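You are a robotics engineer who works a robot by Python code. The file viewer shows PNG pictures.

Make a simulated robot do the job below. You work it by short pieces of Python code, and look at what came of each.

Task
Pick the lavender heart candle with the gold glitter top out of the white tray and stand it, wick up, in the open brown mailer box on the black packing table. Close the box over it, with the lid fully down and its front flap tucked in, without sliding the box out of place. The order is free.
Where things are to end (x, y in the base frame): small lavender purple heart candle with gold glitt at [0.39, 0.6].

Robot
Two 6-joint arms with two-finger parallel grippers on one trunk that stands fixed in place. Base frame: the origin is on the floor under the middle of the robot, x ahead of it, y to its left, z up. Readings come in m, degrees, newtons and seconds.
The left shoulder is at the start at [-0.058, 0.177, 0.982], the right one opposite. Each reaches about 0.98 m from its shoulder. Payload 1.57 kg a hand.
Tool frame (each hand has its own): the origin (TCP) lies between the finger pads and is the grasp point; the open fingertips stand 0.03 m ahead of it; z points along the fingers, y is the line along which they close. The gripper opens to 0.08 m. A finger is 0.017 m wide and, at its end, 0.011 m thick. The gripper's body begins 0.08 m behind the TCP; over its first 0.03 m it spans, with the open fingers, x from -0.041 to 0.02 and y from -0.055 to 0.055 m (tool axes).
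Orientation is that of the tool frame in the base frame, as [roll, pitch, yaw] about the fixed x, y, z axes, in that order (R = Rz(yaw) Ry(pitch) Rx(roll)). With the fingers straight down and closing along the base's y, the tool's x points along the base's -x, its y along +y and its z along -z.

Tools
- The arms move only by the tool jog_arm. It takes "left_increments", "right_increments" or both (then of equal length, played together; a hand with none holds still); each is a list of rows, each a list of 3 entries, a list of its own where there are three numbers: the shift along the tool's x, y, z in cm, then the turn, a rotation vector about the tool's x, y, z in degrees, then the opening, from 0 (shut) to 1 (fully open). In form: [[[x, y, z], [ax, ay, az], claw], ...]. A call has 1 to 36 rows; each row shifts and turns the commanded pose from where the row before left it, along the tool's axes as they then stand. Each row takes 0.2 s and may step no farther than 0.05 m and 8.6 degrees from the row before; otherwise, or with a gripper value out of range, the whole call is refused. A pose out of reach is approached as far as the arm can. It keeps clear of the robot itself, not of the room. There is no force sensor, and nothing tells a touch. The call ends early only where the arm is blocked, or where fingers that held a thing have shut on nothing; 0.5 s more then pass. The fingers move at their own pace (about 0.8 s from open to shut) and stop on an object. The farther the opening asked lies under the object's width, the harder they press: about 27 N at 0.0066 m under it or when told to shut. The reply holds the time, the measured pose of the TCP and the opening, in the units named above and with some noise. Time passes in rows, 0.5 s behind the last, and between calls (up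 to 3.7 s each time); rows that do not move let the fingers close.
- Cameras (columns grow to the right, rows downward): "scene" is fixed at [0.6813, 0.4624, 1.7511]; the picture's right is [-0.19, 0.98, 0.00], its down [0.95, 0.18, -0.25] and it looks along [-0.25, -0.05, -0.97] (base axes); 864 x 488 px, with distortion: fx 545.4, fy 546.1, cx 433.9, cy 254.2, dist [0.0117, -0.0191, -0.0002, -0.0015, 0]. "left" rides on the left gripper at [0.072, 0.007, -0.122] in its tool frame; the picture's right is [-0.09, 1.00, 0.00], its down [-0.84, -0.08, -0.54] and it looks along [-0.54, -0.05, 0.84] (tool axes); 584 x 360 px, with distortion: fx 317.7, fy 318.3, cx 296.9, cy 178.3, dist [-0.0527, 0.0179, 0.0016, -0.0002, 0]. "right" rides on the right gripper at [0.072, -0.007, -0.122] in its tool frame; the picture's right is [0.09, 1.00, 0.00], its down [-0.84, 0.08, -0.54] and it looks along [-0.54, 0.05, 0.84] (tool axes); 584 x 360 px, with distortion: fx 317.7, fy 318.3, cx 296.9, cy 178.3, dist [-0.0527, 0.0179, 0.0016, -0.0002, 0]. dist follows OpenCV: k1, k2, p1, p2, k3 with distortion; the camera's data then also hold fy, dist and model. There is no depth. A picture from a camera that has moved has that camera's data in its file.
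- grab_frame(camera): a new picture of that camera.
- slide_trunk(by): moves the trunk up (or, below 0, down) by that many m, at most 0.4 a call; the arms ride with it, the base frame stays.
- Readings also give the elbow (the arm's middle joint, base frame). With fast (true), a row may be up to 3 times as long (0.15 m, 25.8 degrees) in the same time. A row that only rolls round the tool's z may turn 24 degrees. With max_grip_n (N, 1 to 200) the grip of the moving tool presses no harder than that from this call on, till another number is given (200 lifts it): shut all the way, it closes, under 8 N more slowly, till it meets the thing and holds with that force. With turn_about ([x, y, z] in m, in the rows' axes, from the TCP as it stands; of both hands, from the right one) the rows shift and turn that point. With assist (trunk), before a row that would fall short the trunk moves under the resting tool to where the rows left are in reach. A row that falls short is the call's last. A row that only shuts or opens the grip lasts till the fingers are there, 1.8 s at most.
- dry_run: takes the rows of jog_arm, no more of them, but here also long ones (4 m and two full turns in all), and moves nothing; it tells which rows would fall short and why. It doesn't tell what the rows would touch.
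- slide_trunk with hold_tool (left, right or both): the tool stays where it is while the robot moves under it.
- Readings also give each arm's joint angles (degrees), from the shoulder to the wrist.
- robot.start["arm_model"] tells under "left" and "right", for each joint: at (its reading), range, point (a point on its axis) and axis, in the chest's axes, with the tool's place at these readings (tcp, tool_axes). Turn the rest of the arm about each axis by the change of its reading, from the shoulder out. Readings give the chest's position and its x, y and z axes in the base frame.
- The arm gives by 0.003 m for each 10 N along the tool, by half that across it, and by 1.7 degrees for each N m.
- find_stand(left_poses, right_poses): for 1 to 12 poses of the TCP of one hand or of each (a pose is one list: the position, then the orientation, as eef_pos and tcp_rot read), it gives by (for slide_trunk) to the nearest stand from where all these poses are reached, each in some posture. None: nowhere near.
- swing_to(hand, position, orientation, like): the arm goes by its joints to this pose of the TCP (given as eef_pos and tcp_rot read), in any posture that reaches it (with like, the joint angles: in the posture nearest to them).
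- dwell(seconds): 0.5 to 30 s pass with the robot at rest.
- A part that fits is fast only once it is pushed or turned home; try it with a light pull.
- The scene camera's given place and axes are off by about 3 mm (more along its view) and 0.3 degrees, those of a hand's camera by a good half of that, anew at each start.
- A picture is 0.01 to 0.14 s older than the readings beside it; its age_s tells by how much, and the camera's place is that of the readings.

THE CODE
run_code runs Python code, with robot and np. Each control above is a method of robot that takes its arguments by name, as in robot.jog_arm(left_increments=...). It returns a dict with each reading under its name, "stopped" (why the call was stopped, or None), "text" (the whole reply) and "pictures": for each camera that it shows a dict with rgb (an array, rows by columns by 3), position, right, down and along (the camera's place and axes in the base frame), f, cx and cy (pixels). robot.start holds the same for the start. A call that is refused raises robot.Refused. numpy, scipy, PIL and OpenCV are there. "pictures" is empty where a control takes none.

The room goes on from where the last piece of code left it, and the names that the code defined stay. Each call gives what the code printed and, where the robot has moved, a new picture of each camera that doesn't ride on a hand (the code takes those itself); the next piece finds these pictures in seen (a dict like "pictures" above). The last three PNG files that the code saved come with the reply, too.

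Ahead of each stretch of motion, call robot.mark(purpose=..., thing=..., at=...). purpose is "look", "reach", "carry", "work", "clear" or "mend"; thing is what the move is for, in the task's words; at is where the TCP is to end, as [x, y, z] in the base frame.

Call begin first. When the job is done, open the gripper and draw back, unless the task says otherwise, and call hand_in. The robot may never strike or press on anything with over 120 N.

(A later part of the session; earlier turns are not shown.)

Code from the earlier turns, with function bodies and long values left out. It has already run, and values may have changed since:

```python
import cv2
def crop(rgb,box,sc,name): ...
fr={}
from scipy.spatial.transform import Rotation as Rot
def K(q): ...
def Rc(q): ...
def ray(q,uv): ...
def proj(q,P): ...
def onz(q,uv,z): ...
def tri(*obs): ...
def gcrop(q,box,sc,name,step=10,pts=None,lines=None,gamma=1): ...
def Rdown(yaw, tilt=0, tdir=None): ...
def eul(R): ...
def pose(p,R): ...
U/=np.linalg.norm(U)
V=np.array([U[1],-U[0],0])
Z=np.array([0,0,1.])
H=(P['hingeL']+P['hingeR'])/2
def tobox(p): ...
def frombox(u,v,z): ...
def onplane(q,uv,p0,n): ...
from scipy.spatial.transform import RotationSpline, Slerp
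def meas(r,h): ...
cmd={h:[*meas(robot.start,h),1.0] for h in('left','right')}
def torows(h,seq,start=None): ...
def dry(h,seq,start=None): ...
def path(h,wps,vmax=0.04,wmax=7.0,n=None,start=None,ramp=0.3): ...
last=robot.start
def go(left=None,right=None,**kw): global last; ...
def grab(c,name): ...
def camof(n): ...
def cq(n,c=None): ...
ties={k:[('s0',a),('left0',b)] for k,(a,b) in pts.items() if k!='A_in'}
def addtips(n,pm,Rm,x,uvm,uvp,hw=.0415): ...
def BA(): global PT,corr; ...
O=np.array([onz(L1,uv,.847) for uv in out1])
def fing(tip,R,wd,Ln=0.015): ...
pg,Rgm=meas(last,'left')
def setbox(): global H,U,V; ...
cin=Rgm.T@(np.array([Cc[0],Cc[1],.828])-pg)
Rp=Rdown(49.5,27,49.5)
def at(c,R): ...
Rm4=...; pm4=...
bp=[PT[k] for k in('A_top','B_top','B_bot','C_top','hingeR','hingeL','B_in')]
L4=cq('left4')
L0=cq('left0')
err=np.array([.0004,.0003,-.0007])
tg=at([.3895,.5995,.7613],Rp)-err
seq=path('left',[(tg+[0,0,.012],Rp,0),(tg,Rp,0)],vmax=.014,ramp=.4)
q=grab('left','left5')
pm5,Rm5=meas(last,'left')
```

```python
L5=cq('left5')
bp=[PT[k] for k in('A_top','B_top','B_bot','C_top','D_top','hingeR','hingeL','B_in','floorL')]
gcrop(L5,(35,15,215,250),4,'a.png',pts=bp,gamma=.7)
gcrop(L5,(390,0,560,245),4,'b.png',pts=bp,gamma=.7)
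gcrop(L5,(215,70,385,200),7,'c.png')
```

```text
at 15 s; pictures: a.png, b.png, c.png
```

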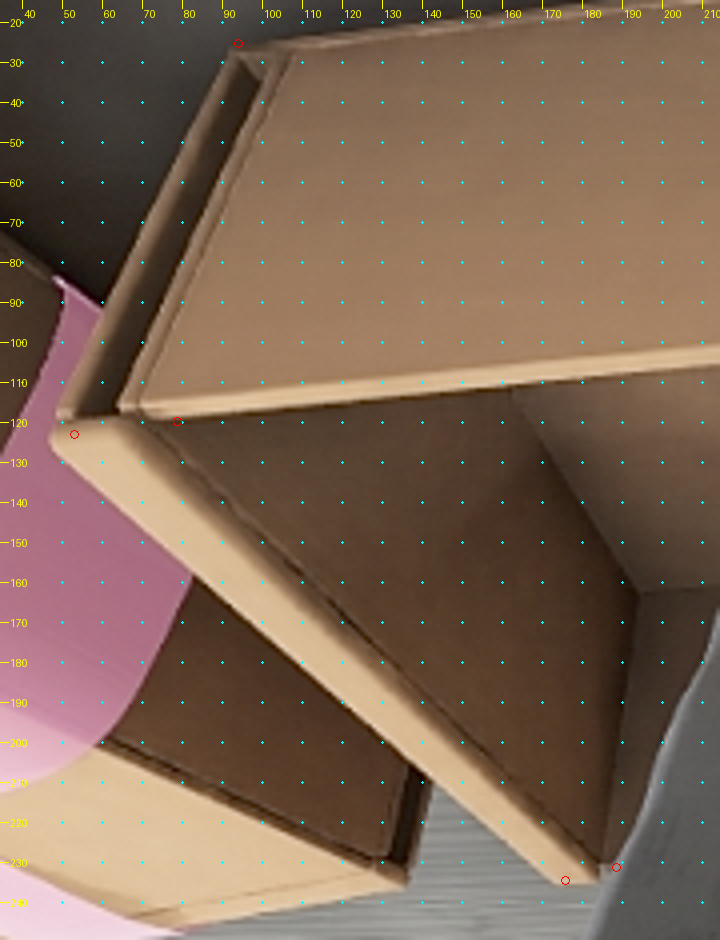

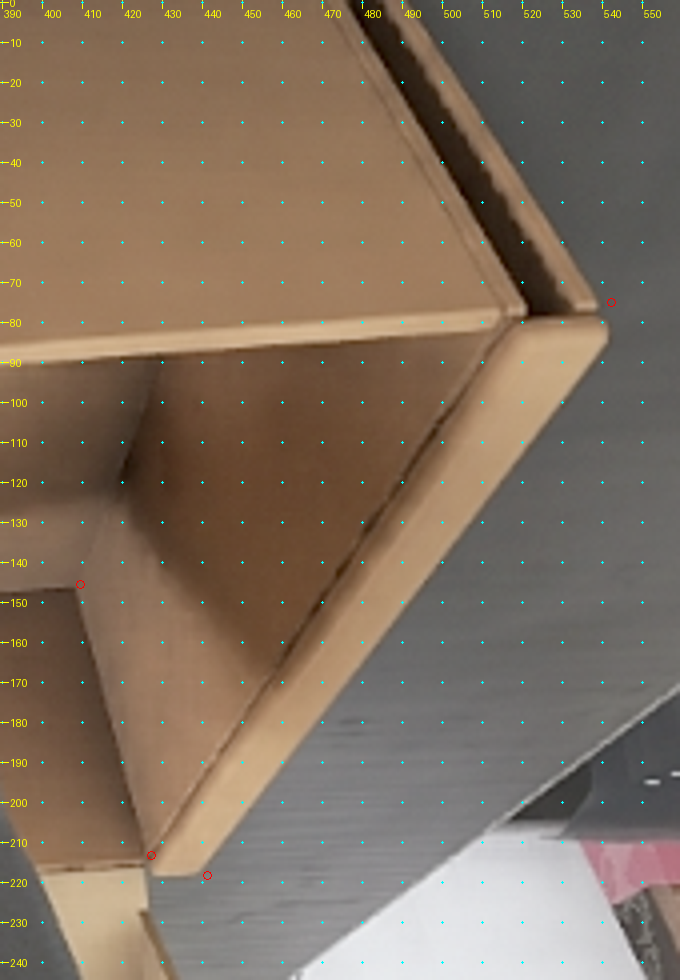

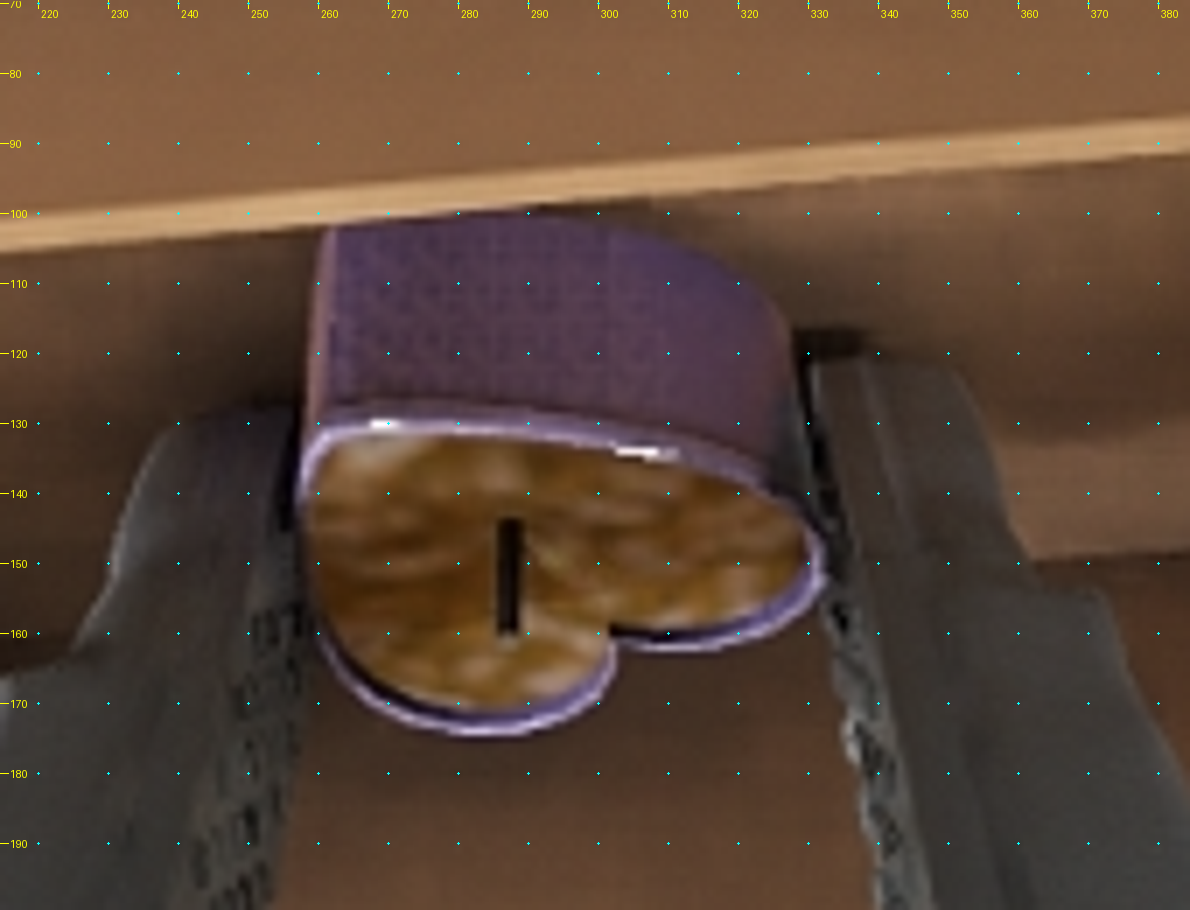

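```python
for k,uv in [('B_top',(46.8,124)),('A_top',(541.8,83)),('B_bot',(92.5,26.5)),('B_in',(71,119)),('C_top',(173,235.5)),('D_top',(439,218.3)),('hingeL',(425.7,215)),('floorL',(408.3,146.2)),('rib',(137,235.5))]: ties[k].append(('left5',uv))
ties['floorR']=[('left4',(211,99.5)),('left5',(194.3,162.7))]
BA(); setbox()
for k in ['A_top','B_top','B_bot','B_in','C_top','D_top','hingeR','hingeL','floorL','floorR','dustL','dustR','flapR','rib']: print(k,PT[k],tobox(PT[k]))
S=cq('s0');L0=cq('left0');L4=cq('left4')
print('crease',tobox(tri((S,(546.5,294)),(L0,(518,204)))[0]))
for nm,uv,u in [('flapL',(627.5,240.3),.0707),('eartip',(603,225),.0707),('earroot',(612,240),.0707),('lidL',(607,242),.0665),('dust2',(591.5,223.5),.065)]:
    print(nm,tobox(onplane(S,uv,frombox(u,0,0),U)))
for nm,uv,z in [('table corner near',(583,155),.76),('table corner far',(700,308),.76),('roll top',(797,286),1.0),('roll top',(797,286),.9),('roll bot',(725,308),.76),('ribbon',(411,290),.808),('ribbon',(444,243),.808),('ribbon',(474,337),.808)]: print(nm,onz(S,uv,z),tobox(onz(S,uv,z)))
crop(S['rgb'],(560,40,864,360),3,'a.png')
crop(S['rgb'],(0,0,460,160),3,'b.png')
```

```text
rms 0.7609010388224459 4.361076452458725 {'scene': array([ 0.004 , -0.0006, -0.0024,  0.0006,  0.0014, -0.0052]), 'left': array([ 0.0015, -0.0006, -0.0026, -0.0023,  0.0007, -0.0008]), 'right': array([-0.0023, -0.0025, -0.0012,  0.0009, -0.0028, -0.    ])}
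[-0.7607  0.6491  0.    ] [0.6491 0.7607 0.    ] [0.4075 0.6263 0.8081] 49.52391083047276
A_top [0.2893 0.6009 0.8102] [ 0.0735 -0.096   0.0021]
B_top [0.3996 0.5054 0.81  ] [-0.0724 -0.0971  0.0019]
B_bot [0.3999 0.505  0.7615] [-0.073  -0.0972 -0.0466]
B_in [0.396  0.5106 0.8075] [-0.0663 -0.0954 -0.0006]
C_top [0.4641 0.5781 0.8098] [-0.0743  0.0001  0.0017]
D_top [0.3521 0.6742 0.8105] [0.0732 0.0005 0.0024]
hingeR [0.4584 0.5836 0.8079] [-0.0664  0.0006 -0.0003]
hingeL [0.3566 0.6689 0.8084] [ 0.0664 -0.0006  0.0003]
floorL [0.3562 0.6688 0.7629] [ 0.0666 -0.0009 -0.0453]
floorR [0.4558 0.5807 0.764 ] [-0.0663 -0.0033 -0.0441]
dustL [0.3467 0.656  0.86  ] [ 0.0656 -0.0169  0.0518]
dustR [0.4455 0.5714 0.8596] [-0.0645 -0.0171  0.0515]
flapR [0.4994 0.6257 0.9391] [-0.0703  0.0592  0.131 ]
rib [0.4768 0.5628 0.8097] [-0.0939 -0.0033  0.0016]
crease [-0.0708  0.0435  0.0902]
flapL [0.0707 0.0583 0.135 ]
eartip [0.0707 0.0152 0.1066]
earroot [0.0707 0.0424 0.0937]
lidL [0.0665 0.0397 0.0834]
dust2 [0.065  0.0008 0.0903]
table corner near [0.1685 0.6677 0.76  ] [ 0.2087 -0.1236 -0.0481]
table corner far [0.4291 0.9178 0.76  ] [ 0.1728  0.2358 -0.0481]
roll top [0.4316 0.9413 1.    ] [0.1861 0.2553 0.1919]
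roll top [0.3986 1.0043 0.9   ] [0.2522 0.2818 0.0919]
roll bot [0.4201 0.9631 0.76  ] [ 0.2091  0.2644 -0.0481]
ribbon [0.5092 0.3935 0.808 ] [-0.2284 -0.111  -0.0001]
ribbon [0.4134 0.4341 0.808 ] [-0.1292 -0.1423 -0.0001]
ribbon [0.5684 0.517  0.808 ] [-0.1933  0.0213 -0.0001]
at 15 s; pictures: a.png, b.png
```

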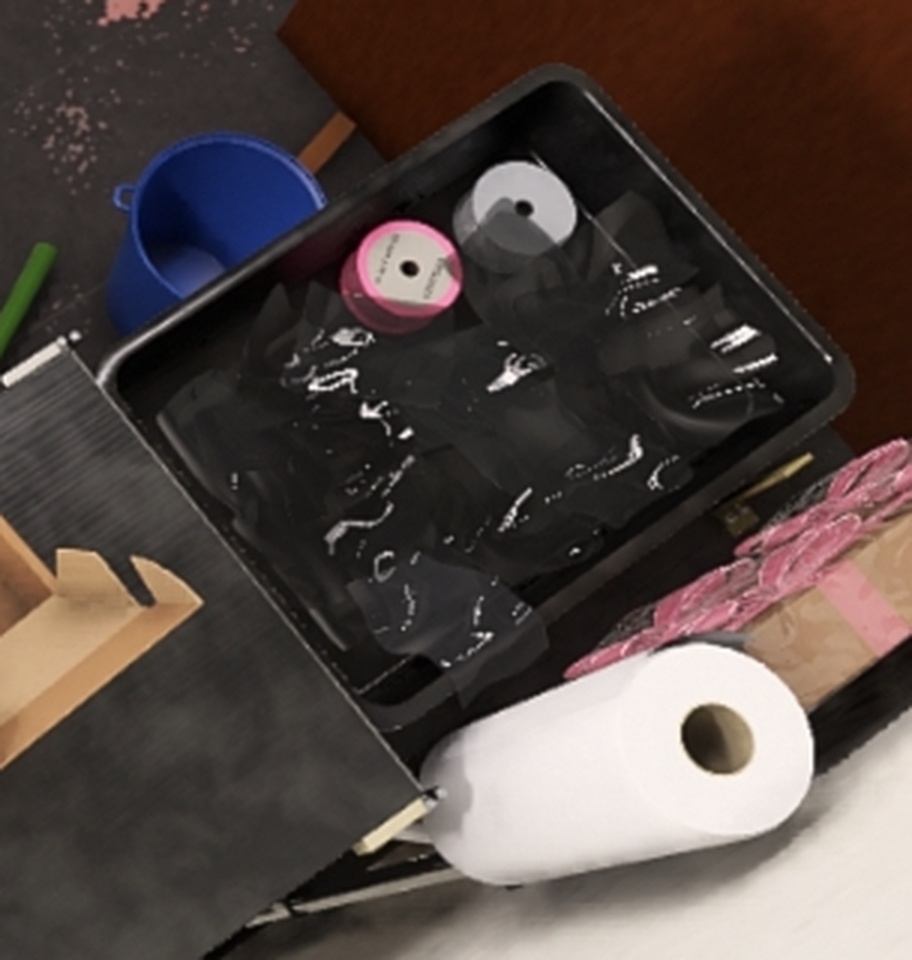

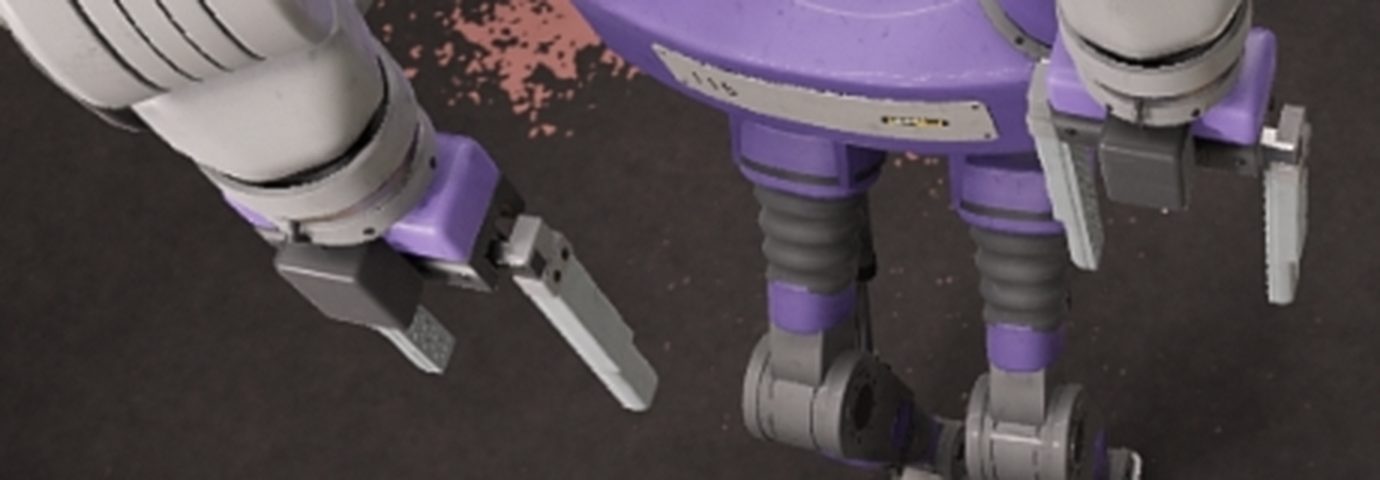

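```python
from scipy.spatial import cKDTree
Bx=np.array([U,V,Z]).T
def grid(xs,ys,zs): return np.array(np.meshgrid(xs,ys,zs)).reshape(3,-1).T
def ls(a,b,s=.003): return np.linspace(a,b,max(2,int(abs(b-a)/s)+1))
def fingerpts(g=0):
    F=[]
    for z in ls(.03,-.08,.002):
        b=.03-z; t=np.interp(b,[0,.02,.11],[.011,.019,.019]); w=np.interp(b,[0,.11],[.0085,.012])
        for sg in(-1,1): F.append(grid(ls(-w,w,.004),sg*(g*.04+ls(0,t,.003)),[z]))
    return np.vstack(F)
BODY=np.vstack([grid(ls(-.041,.02,.008),ls(-.055,.055,.008),ls(-.08,-.14,.008)),grid(ls(.03,.095,.008),ls(-.03,.03,.008),ls(-.10,-.16,.008)),grid(ls(-.045,.045,.01),ls(-.045,.045,.01),ls(-.14,-.27,.01))])
def er(th): t=np.radians(th); return -V*np.cos(t)+Z*np.sin(t)
def en(th): t=np.radians(th); return V*np.sin(t)+Z*np.cos(t)
LR=.0995
def boxpts(th,ph=0):
    Pp=[H+grid(ls(-.074,.074),[0,-.097],ls(-.047,.001))@Bx.T,H+grid([-.074,-.066,.066,.074],ls(-.097,0),ls(-.047,.002))@Bx.T]
    M=np.array([U,er(th),en(th)]); Pp+=[H+grid(ls(-.0665,.0665),ls(0,LR),[0])@M,H+grid([-.065,.065],ls(.02,.09),ls(-.037,0))@M]
    M=np.array([U,er(th-ph),en(th-ph)]); c=H+LR*er(th); Pp+=[c+grid(ls(-.071,.071),ls(0,.046),[0])@M,c+grid([-.071,.071],ls(0,.035),ls(-.031,0))@M]
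    return np.vstack(Pp)
def clear(seq,th,ph=0):
    T=cKDTree(boxpts(th,ph)); return np.array([[T.query(p+X@R.T)[0].min() for X in(fingerpts(g),BODY)] for p,R,g in seq]).T
def Rside(lean,dv):
    d=-np.sin(np.radians(lean))*U-np.cos(np.radians(lean))*Z+dv*V; d/=np.linalg.norm(d)
    x=-V-(-V@d)*d; x/=np.linalg.norm(x); return np.array([x,np.cross(d,x),d]).T
F0=fingerpts(0)
def lidpose(th,gap=0.,verb=False):
    R=Rside(np.interp(th,[0,90,115],[35,50,50]),np.interp(th,[0,90,115],[0,-.06,-.08]))
    u=np.interp(th,[0,60,115],[.03,.048,.05]); r=np.interp(th,[0,40,90,115],[.072,.07,.056,.054])
    p=H+u*U+r*er(th)-.03*R[:,2]
    X=(p+F0@R.T-H)@np.array([U,er(th),en(th)]).T
    m=((abs(X[:,0])<=.0665)&(X[:,1]<LR))|((abs(X[:,0])<=.0715)&(X[:,1]>=LR)&(X[:,1]<.146))
    i=X[m][:,2].argmin()
    if verb: print(th,'contact u,r',X[m][i][:2])
    return (p+en(th)*(.001+gap-X[m][i,2]),R,0.)
for th in(115,105,95,85,70,50,25,0): lidpose(th,verb=True)
def tp(u,v,z,R,g=0.): return (frombox(u,v,z)-.03*R[:,2],R,g)
def mix(Ra,Rb,t): return Slerp([0,1],Rot.from_matrix([Ra,Rb]))(t).as_matrix()
p0,R0,_=cmd['left']; pre=lidpose(115,.006); R1=pre[1]; print('pre tip',tobox(pre[0]+.03*R1[:,2]))
rel=[(p0,R0,.68)]
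wl=[tp(-.002,-.045,-.005,R0,.68),tp(.012,-.06,.035,mix(R0,R1,.15),.6),tp(.08,-.058,.052,mix(R0,R1,.45),0),tp(.113,-.005,.058,mix(R0,R1,.75),0),tp(.098,.052,.056,R1,0),pre]
sl=path('left',wl,start=rel[0],vmax=.028)
print(len(sl)); print(np.round(clear(sl,115)*1e3))
RR=Rdown(62,50,62)
sr=path('right',[tp(-.14,-.29,.16,mix(cmd['right'][1],RR,.65),.3),tp(-.015,-.18,.035,RR,0)],n=len(sl))
print(len(sr))
def dry2(a,b): return robot.dry_run(left_increments=torows('left',a),right_increments=torows('right',b))['text']
ex=[lidpose(t) for t in(100,80,60,40,20,0,0,0,0)]
exr=[sr[-1]]*6+[tp(-.01,-.13,.02,RR),tp(-.01,-.125,-.02,RR),tp(-.01,-.105,-.03,RR)]
if len(sl)==len(sr): print(dry2(sl+ex,sr+exr))
```

```text
115 contact u,r [0.0659 0.0857]
105 contact u,r [0.0655 0.0898]
95 contact u,r [0.0651 0.0929]
85 contact u,r [0.0565 0.0502]
70 contact u,r [0.0562 0.0572]
50 contact u,r [0.0532 0.067 ]
25 contact u,r [0.0461 0.0756]
0 contact u,r [0.039  0.0635]
pre tip [0.05   0.0493 0.0366]
18
[[18. 17. 16. 22. 28. 33. 34. 37. 29. 27. 38. 40. 31. 24. 18. 12.  8.  7.]
 [38. 44. 54. 65. 75. 85. 91. 91. 79. 71. 79. 87. 86. 77. 60. 46. 36. 32.]]
18
every row is in reach
at 15 s; pictures: scene
```

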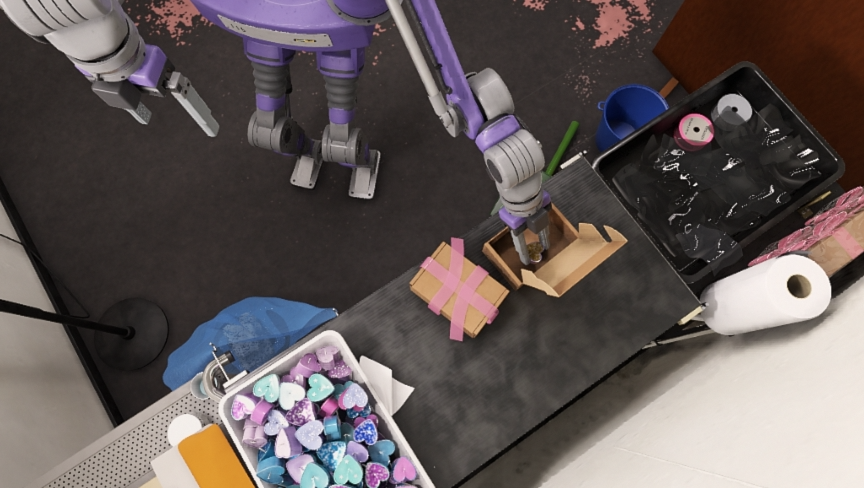

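```python
s1_=rel+path('left',wl[:2],start=rel[0],vmax=.022)
robot.mark(purpose='clear',thing='lavender heart candle with the gold glitter top',at=[float(x) for x in s1_[-1][0]])
r=go(left=s1_)
q=grab('left','left6'); crop(q['rgb'],(0,0,584,360),2,'a.png')
q=grab('scene','s6'); gcrop(cq('s6'),(470,185,640,305),7,'b.png',pts=[[.39,.6,.78],PT['B_top'],PT['C_top'],PT['flapR']])
```

```text
t 17.4 stopped None
left 7 rows; pos [0.3475 0.5827 0.8717] err mm [-1.5069  0.4665  1.1203] rot err [ 0.0261  0.3217 -0.0749] w 0.0485 [48.9, 20.4, 0.0, 125.3, 14.7, 62.0, -2.6]
at 17 s; pictures: scene, a.png, b.png
```

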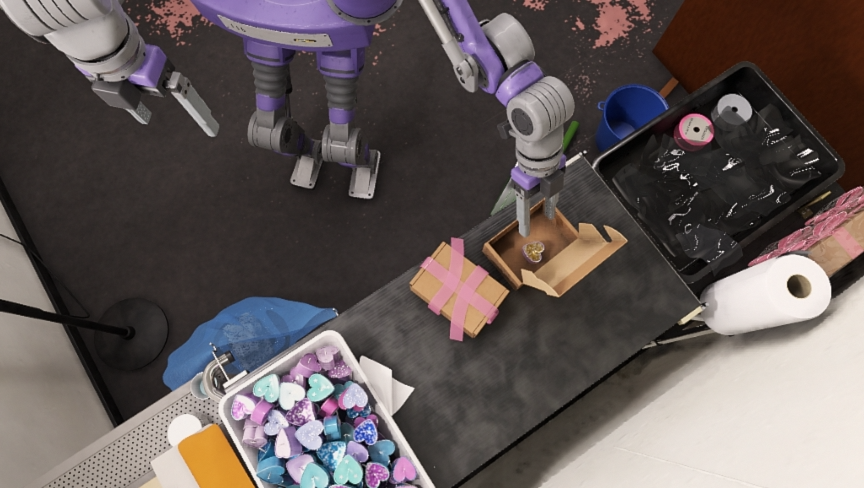

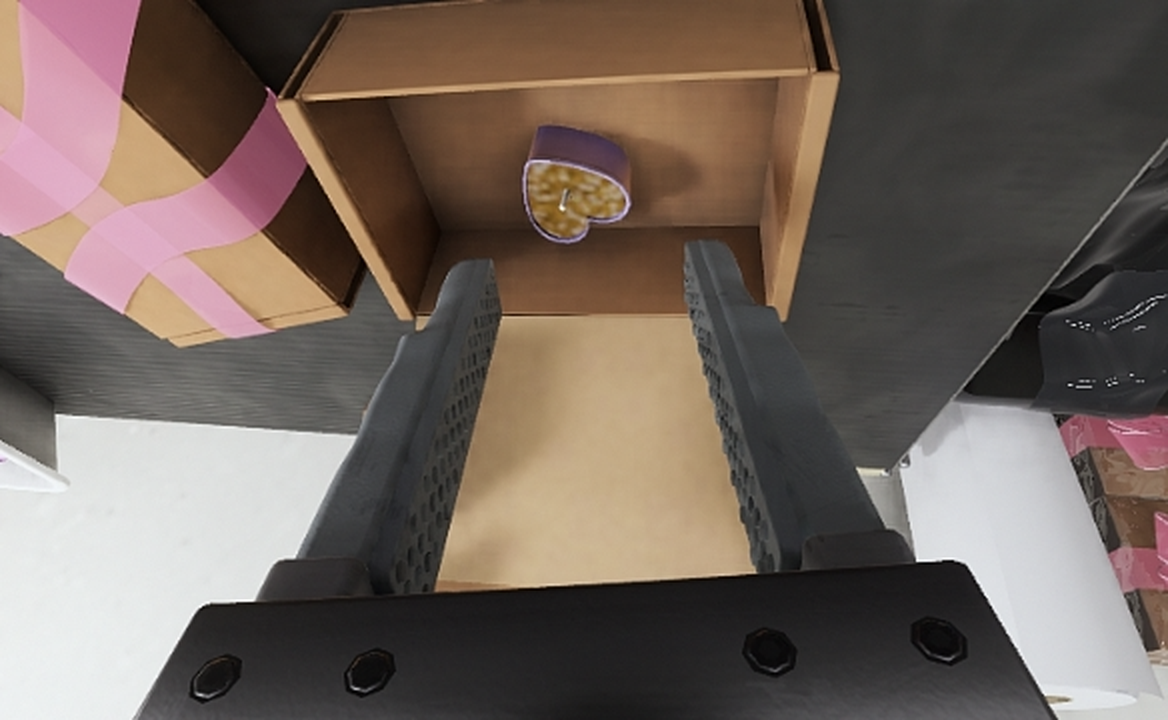

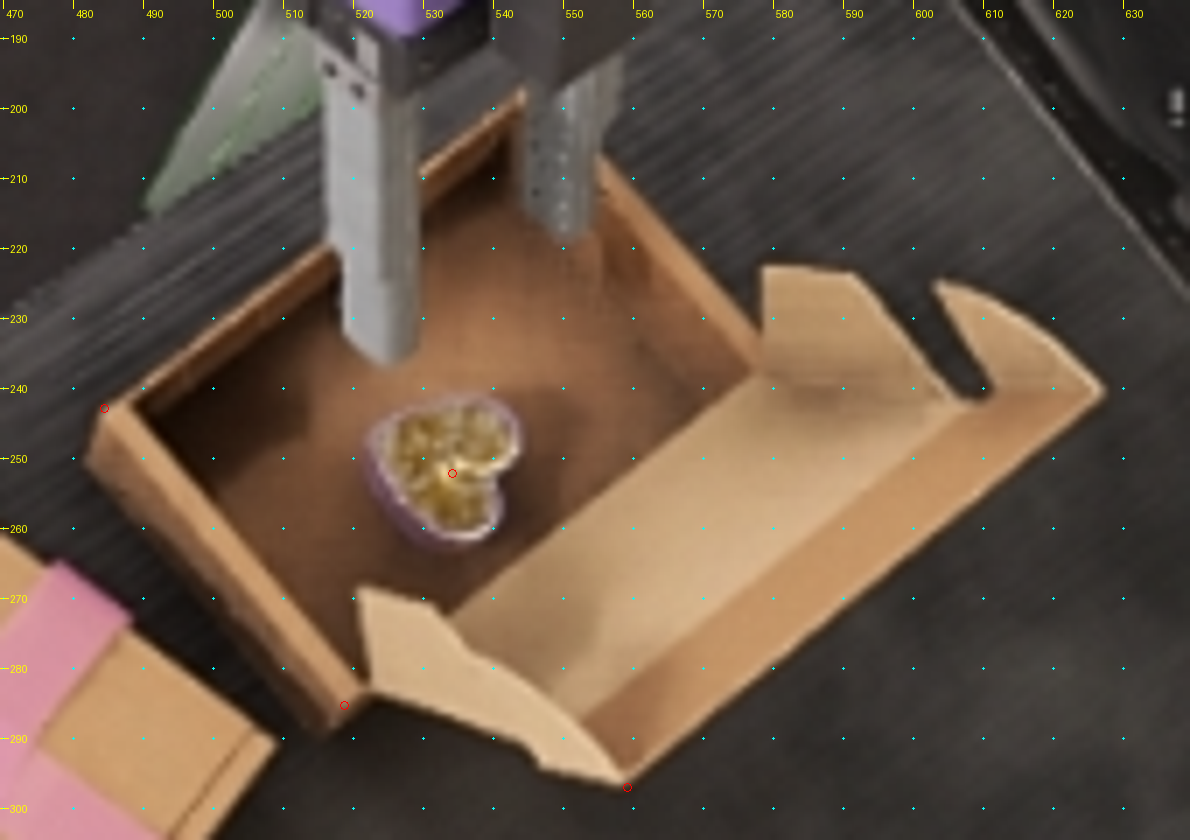

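```python
sr=path('right',[tp(-.14,-.29,.16,mix(cmd['right'][1],RR,.65),.3),tp(-.015,-.18,.035,RR,0)],n=17)
sl=path('left',wl[2:],n=len(sr))
print(len(sl),len(sr)); c=clear(sl,115); print(np.round(c*1e3))
def between(a,b): return np.array([cKDTree(p+np.vstack([F0[::5],BODY])@R.T).query(p2+np.vstack([F0[::5],BODY])@R2.T)[0].min() for (p,R,_),(p2,R2,_) in zip(a,b)])
bt=between(sl,sr); print(np.round(bt*1e3))
d=dry2(sl,sr); print(d)
if d.startswith('every') and c.min()>.005 and bt.min()>.04:
    robot.mark(purpose='reach',thing='lid of the brown mailer box',at=[float(x) for x in sl[-1][0]])
    r=go(left=sl,right=sr)
    q=grab('left','left7'); crop(q['rgb'],(0,0,584,360),2,'a.png')
    q=grab('right','right7'); crop(q['rgb'],(0,0,584,360),2,'b.png')
    q=grab('scene','s7'); pm,Rm=meas(last,'left'); pr,Rr_=meas(last,'right')
    gcrop(cq('s7'),(450,150,660,305),6,'c.png',lines=fing(pm+.03*Rm[:,2],Rm,0)+fing(pr+.03*Rr_[:,2],Rr_,0))
```

```text
17 17
[[31. 30. 30. 34. 37. 34. 27. 27. 34. 41. 39. 33. 26. 18. 11.  8.  7.]
 [84. 85. 88. 91. 92. 86. 76. 71. 74. 83. 88. 87. 80. 63. 47. 36. 32.]]
[371. 371. 371. 374. 380. 375. 365. 354. 346. 337. 328. 317. 297. 269.
 245. 230. 225.]
every row is in reach
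t 21.4 stopped None
left 17 rows; pos [0.3861 0.7122 0.8646] err mm [ 0.5061 -0.7027  0.6574] rot err [-0.1904 -0.1075 -0.3061] w 0.0001 [64.1, 69.1, 0.0, 99.5, 55.4, 103.6, -12.8]
right 17 rows; pos [0.2938 0.4593 0.8643] err mm [ 2.5269 -0.0013  1.8874] rot err [-0.0881  0.0473 -0.4   ] w 0.0001 [-61.5, 38.3, 0.0, 130.1, -7.8, 36.0, 0.3]
at 21 s; pictures: scene, a.png, b.png, c.png
```

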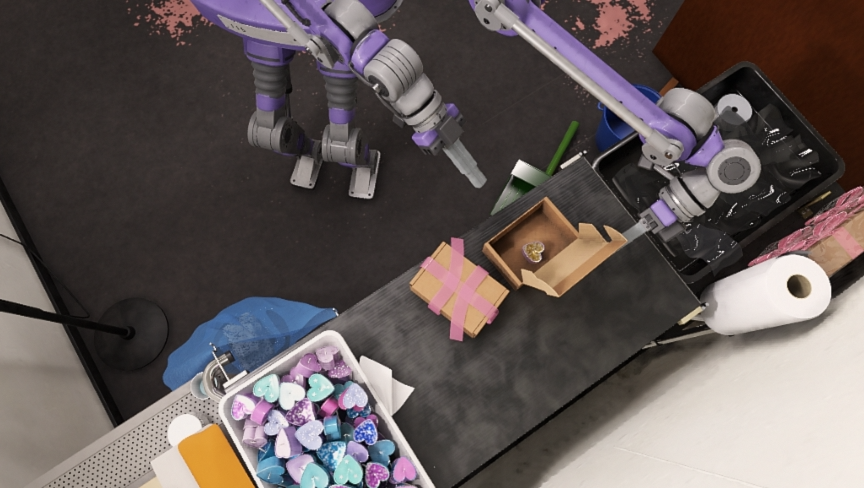

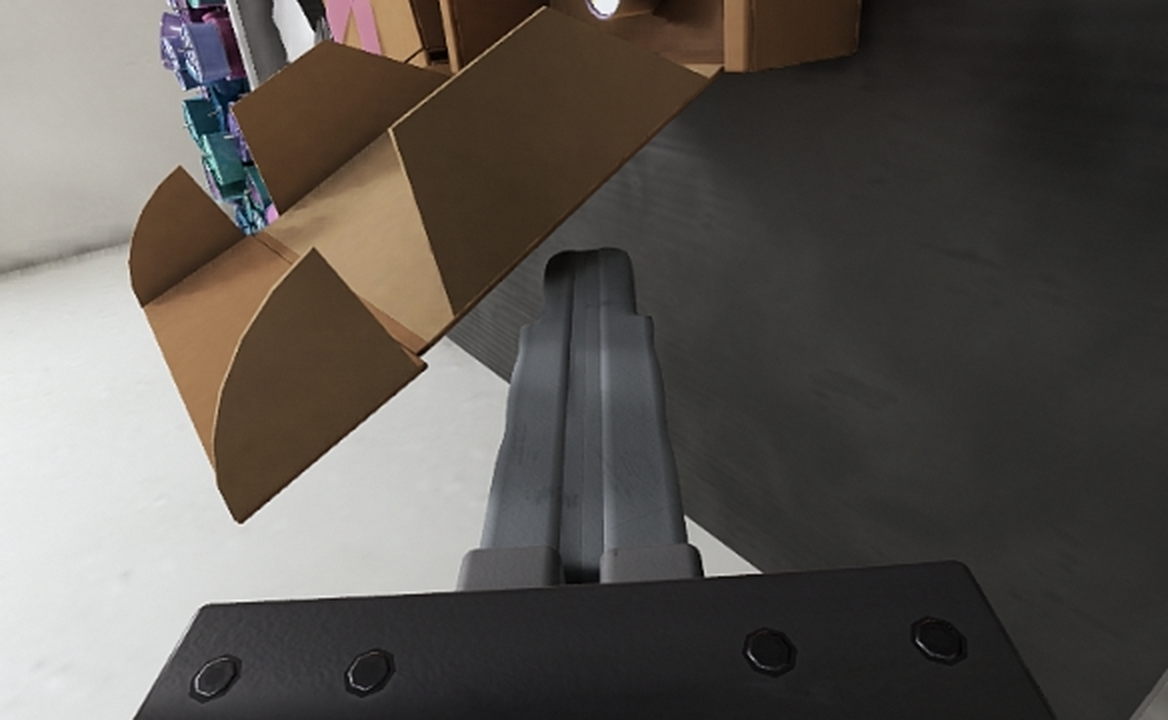

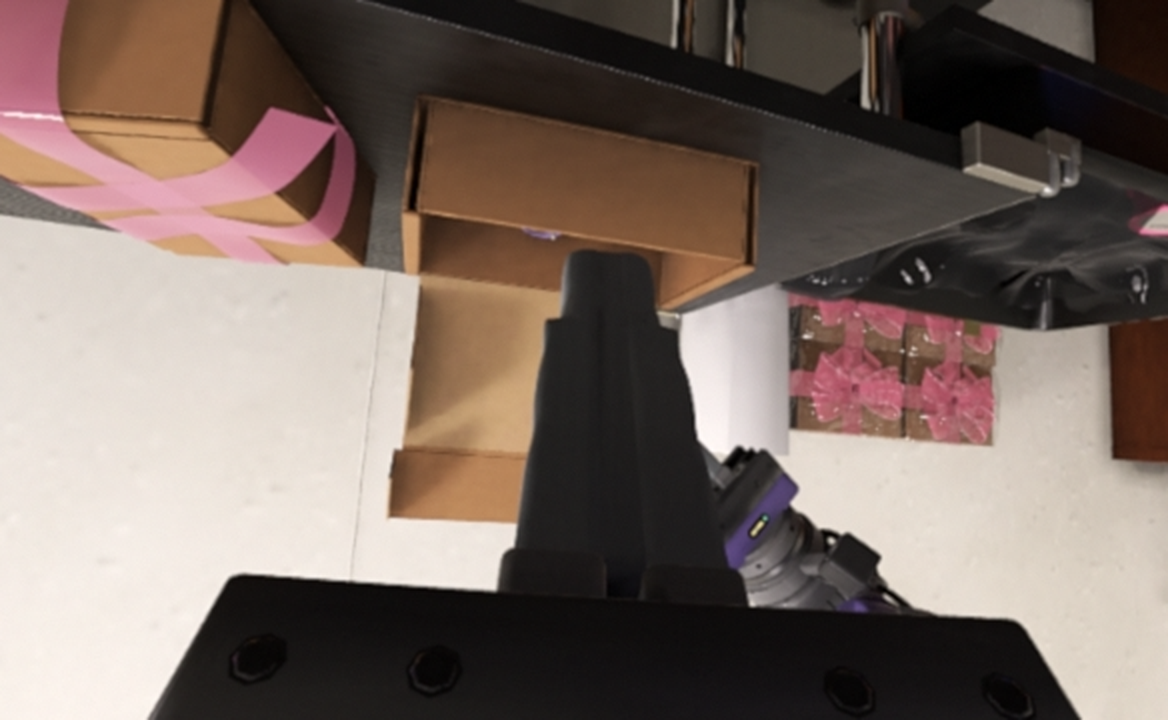

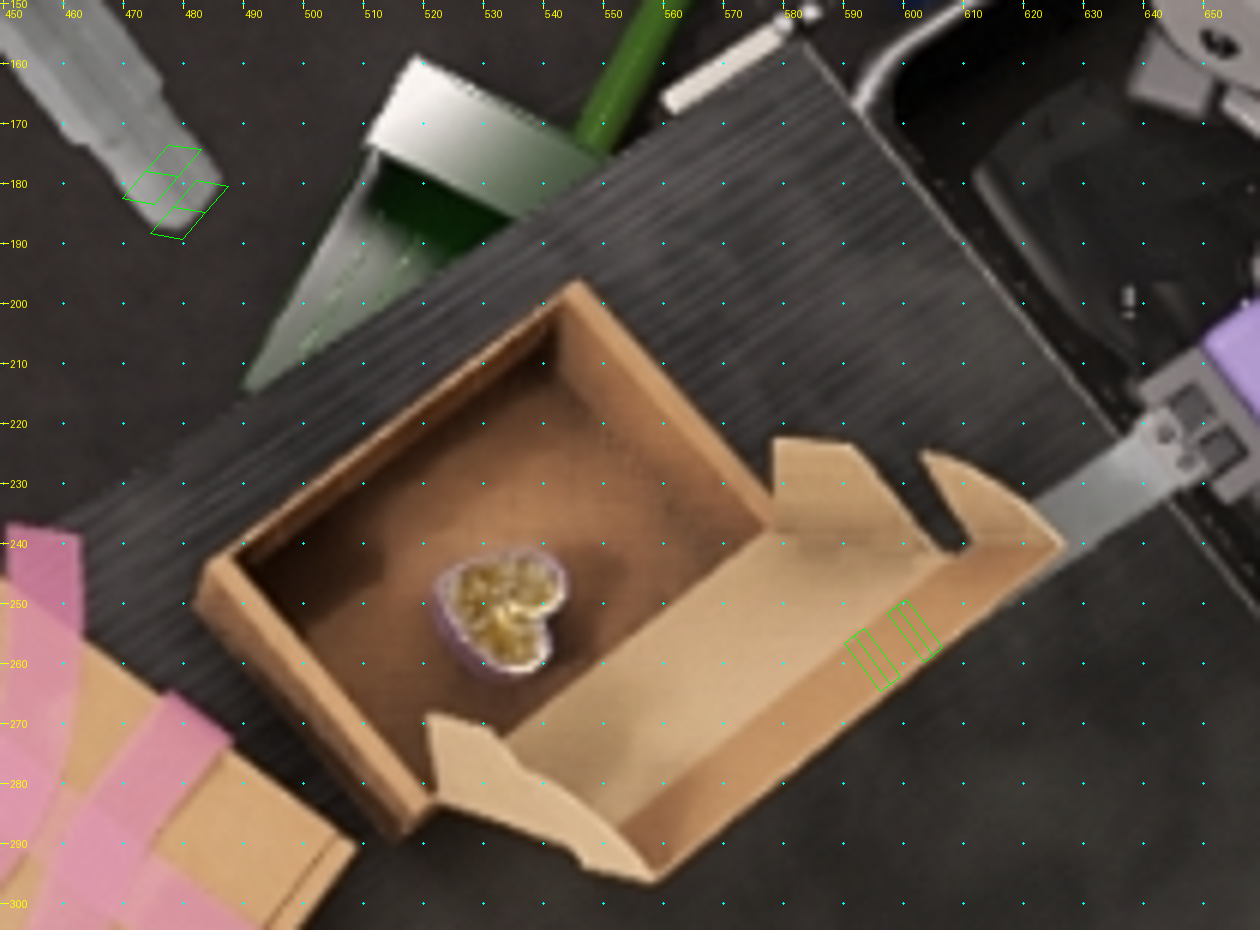

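```python
def boxlines(th,ph=0):
    Ls=[[frombox(u,v,z) for u,v in[(-.0737,0),(.0737,0),(.0737,-.0967),(-.0737,-.0967),(-.0737,0)]] for z in(.002,-.047)]
    Ls.append([H+u*U+r*er(th) for u,r in[(-.0665,0),(-.0665,LR),(.0665,LR),(.0665,0)]])
    c=H+LR*er(th)
    Ls.append([c+u*U+r*er(th-ph) for u,r in[(-.071,0),(-.071,.0455),(.071,.0455),(.071,0)]])
    for u in(-.071,.071): Ls.append([c+u*U,c+u*U-.03*en(th-ph)+.002*er(th-ph)])
    return [np.vstack([np.linspace(a,b,8) for a,b in zip(L_,L_[1:])]) for L_ in Ls]
def look(i,th,ph=0,ov=True):
    for c,n in(('left','left'),('right','right'),('scene','s')): grab(c,n+str(i))
    bl=boxlines(th,ph) if ov else None
    gcrop(cq('left%s'%i),(0,0,584,360),2,'a.png',step=50,lines=bl,gamma=.8)
    gcrop(cq('right%s'%i),(0,0,584,360),2,'b.png',step=50,lines=bl,gamma=.8)
    gcrop(cq('s%s'%i),(450,150,660,305),5,'c.png',lines=bl)
fin=lidpose(0)
robot.mark(purpose='work',thing='lid of the brown mailer box',at=[float(x) for x in fin[0]])
r=go(left=[lidpose(115,.002),lidpose(112),lidpose(108),lidpose(105)])
look(8,105)
```

```text
t 22.6 stopped None
left 4 rows; pos [0.3731 0.6992 0.8751] err mm [-0.8752  0.4514 -0.627 ] rot err [ 0.0111  0.0901 -0.0703] w 0.0001 [64.6, 62.5, 0.0, 104.0, 55.1, 103.3, -13.0]
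at 23 s; pictures: scene, a.png, b.png, c.png
```

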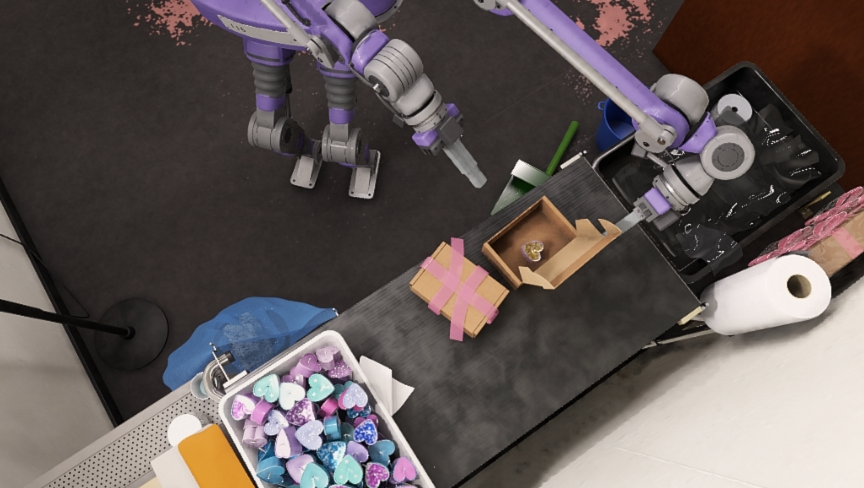

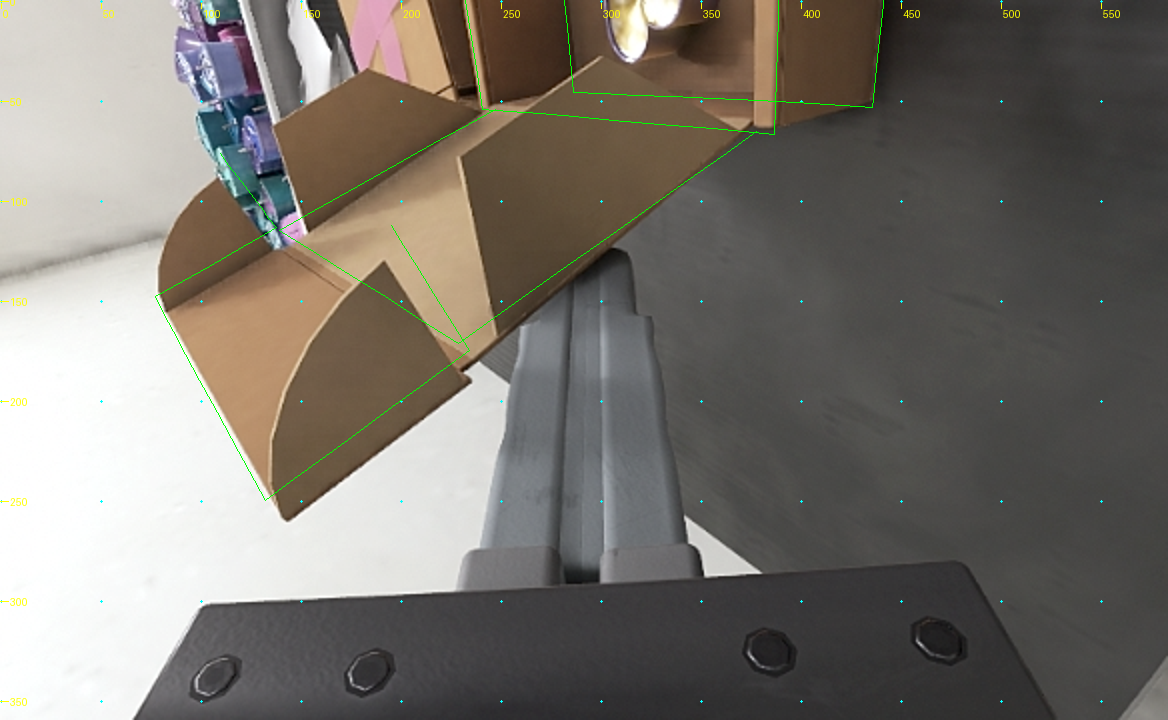

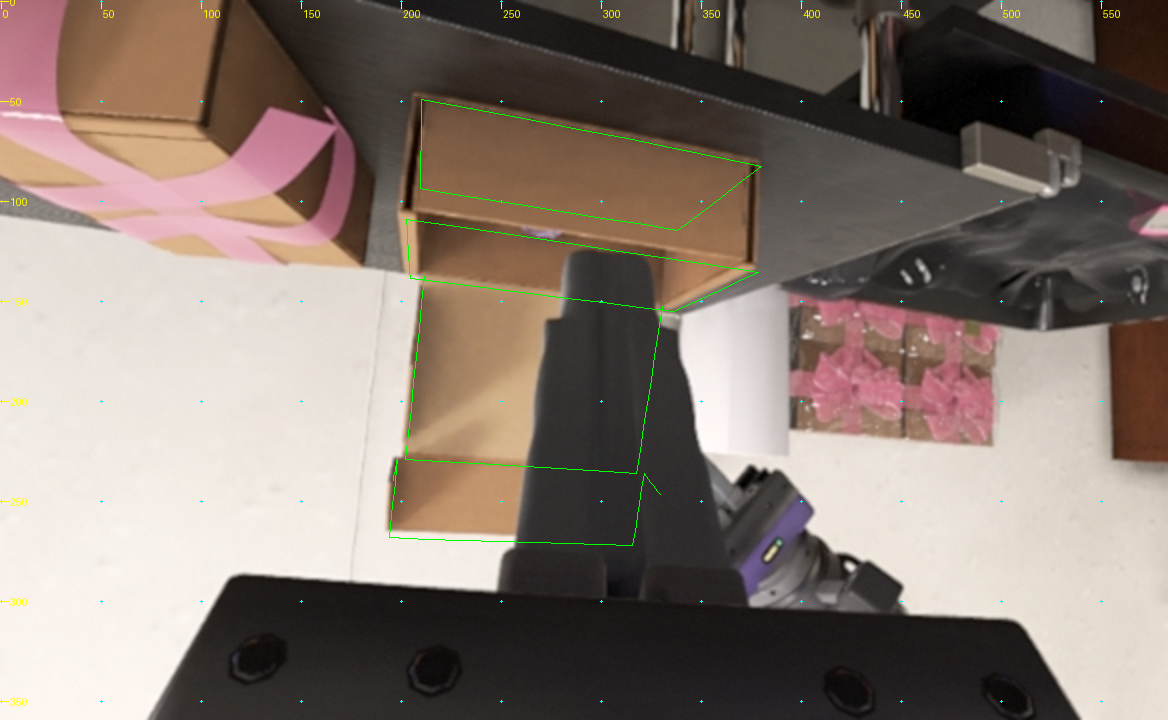

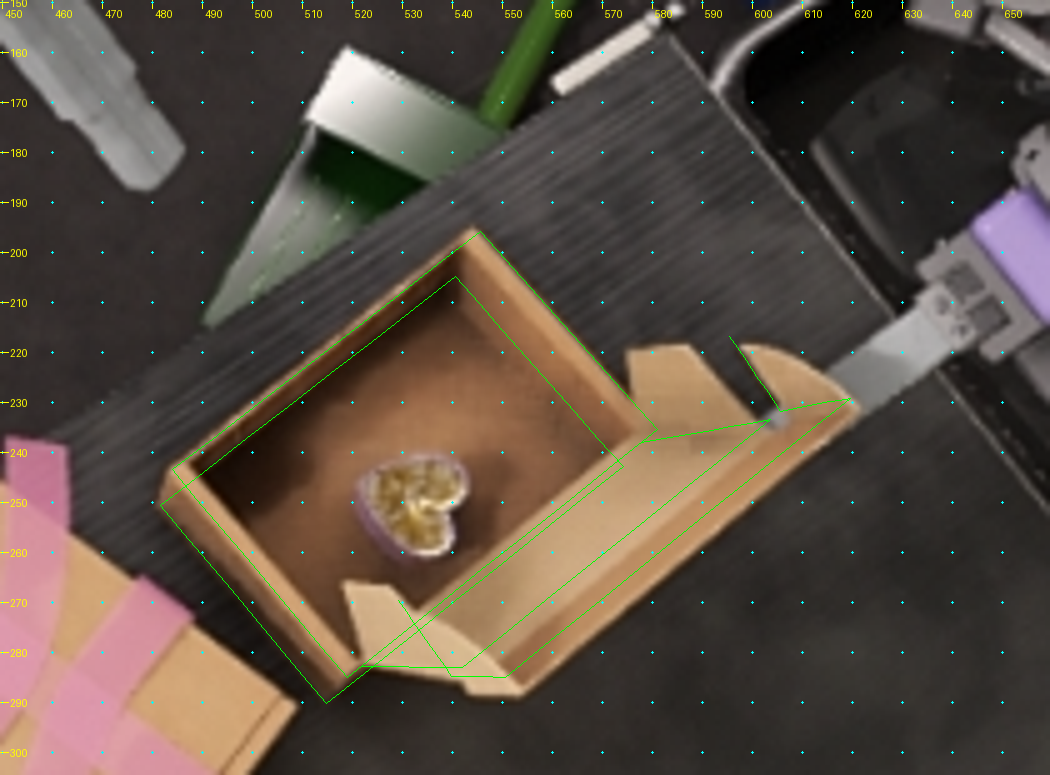

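```python
def track(a,b,ptsl,win=11):
    g0=cv2.cvtColor(fr[a]['rgb'],cv2.COLOR_RGB2GRAY);g1=cv2.cvtColor(fr[b]['rgb'],cv2.COLOR_RGB2GRAY)
    p0=np.array(ptsl,np.float32).reshape(-1,1,2)
    p1,st,_=cv2.calcOpticalFlowPyrLK(g0,g1,p0,None,winSize=(win,win),maxLevel=1)
    return p1[:,0]
sp=[(546,197),(484.5,243),(516,286),(534,251),(509,290.7)]
for a,b in zip(sp,track('s7','s8',sp)): print(a,b-a,(tobox(onz(S,b,.808))-tobox(onz(S,a,.808)))*1e3)
rp=[(209,49),(379,82),(377,133),(202,105),(104,63)]
for a,b in zip(rp,track('right7','right8',rp)): print(a,b-a)
gcrop(cq('right7'),(180,30,400,170),5,'a.png',lines=boxlines(115)[:2])
gcrop(cq('right8'),(180,30,400,170),5,'b.png',lines=boxlines(115)[:2])
gcrop(cq('left7'),(40,0,460,280),3,'c.png',step=20,lines=boxlines(115),gamma=.8)
```

```text
(546, 197) [-1.6433 -1.0926] [-0.9738 -3.4873  0.    ]
(484.5, 243) [-0.8221 -0.0183] [-1.1435 -0.9432  0.    ]
(516, 286) [-0.4323 -0.5764] [ 0.0713 -1.2616  0.    ]
(534, 251) [-0.9304 -0.769 ] [-0.3785 -2.1157  0.    ]
(509, 290.7) [-0.0221  0.0101] [-0.0423 -0.0104  0.    ]
(209, 49) [-1.7627 -1.2346]
(379, 82) [ 0.3496 -1.5561]
(377, 133) [ 0.2943 -0.9391]
(202, 105) [-1.9892 -0.5898]
(104, 63) [-0.6857 -0.0405]
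at 23 s; pictures: a.png, b.png, c.png
```

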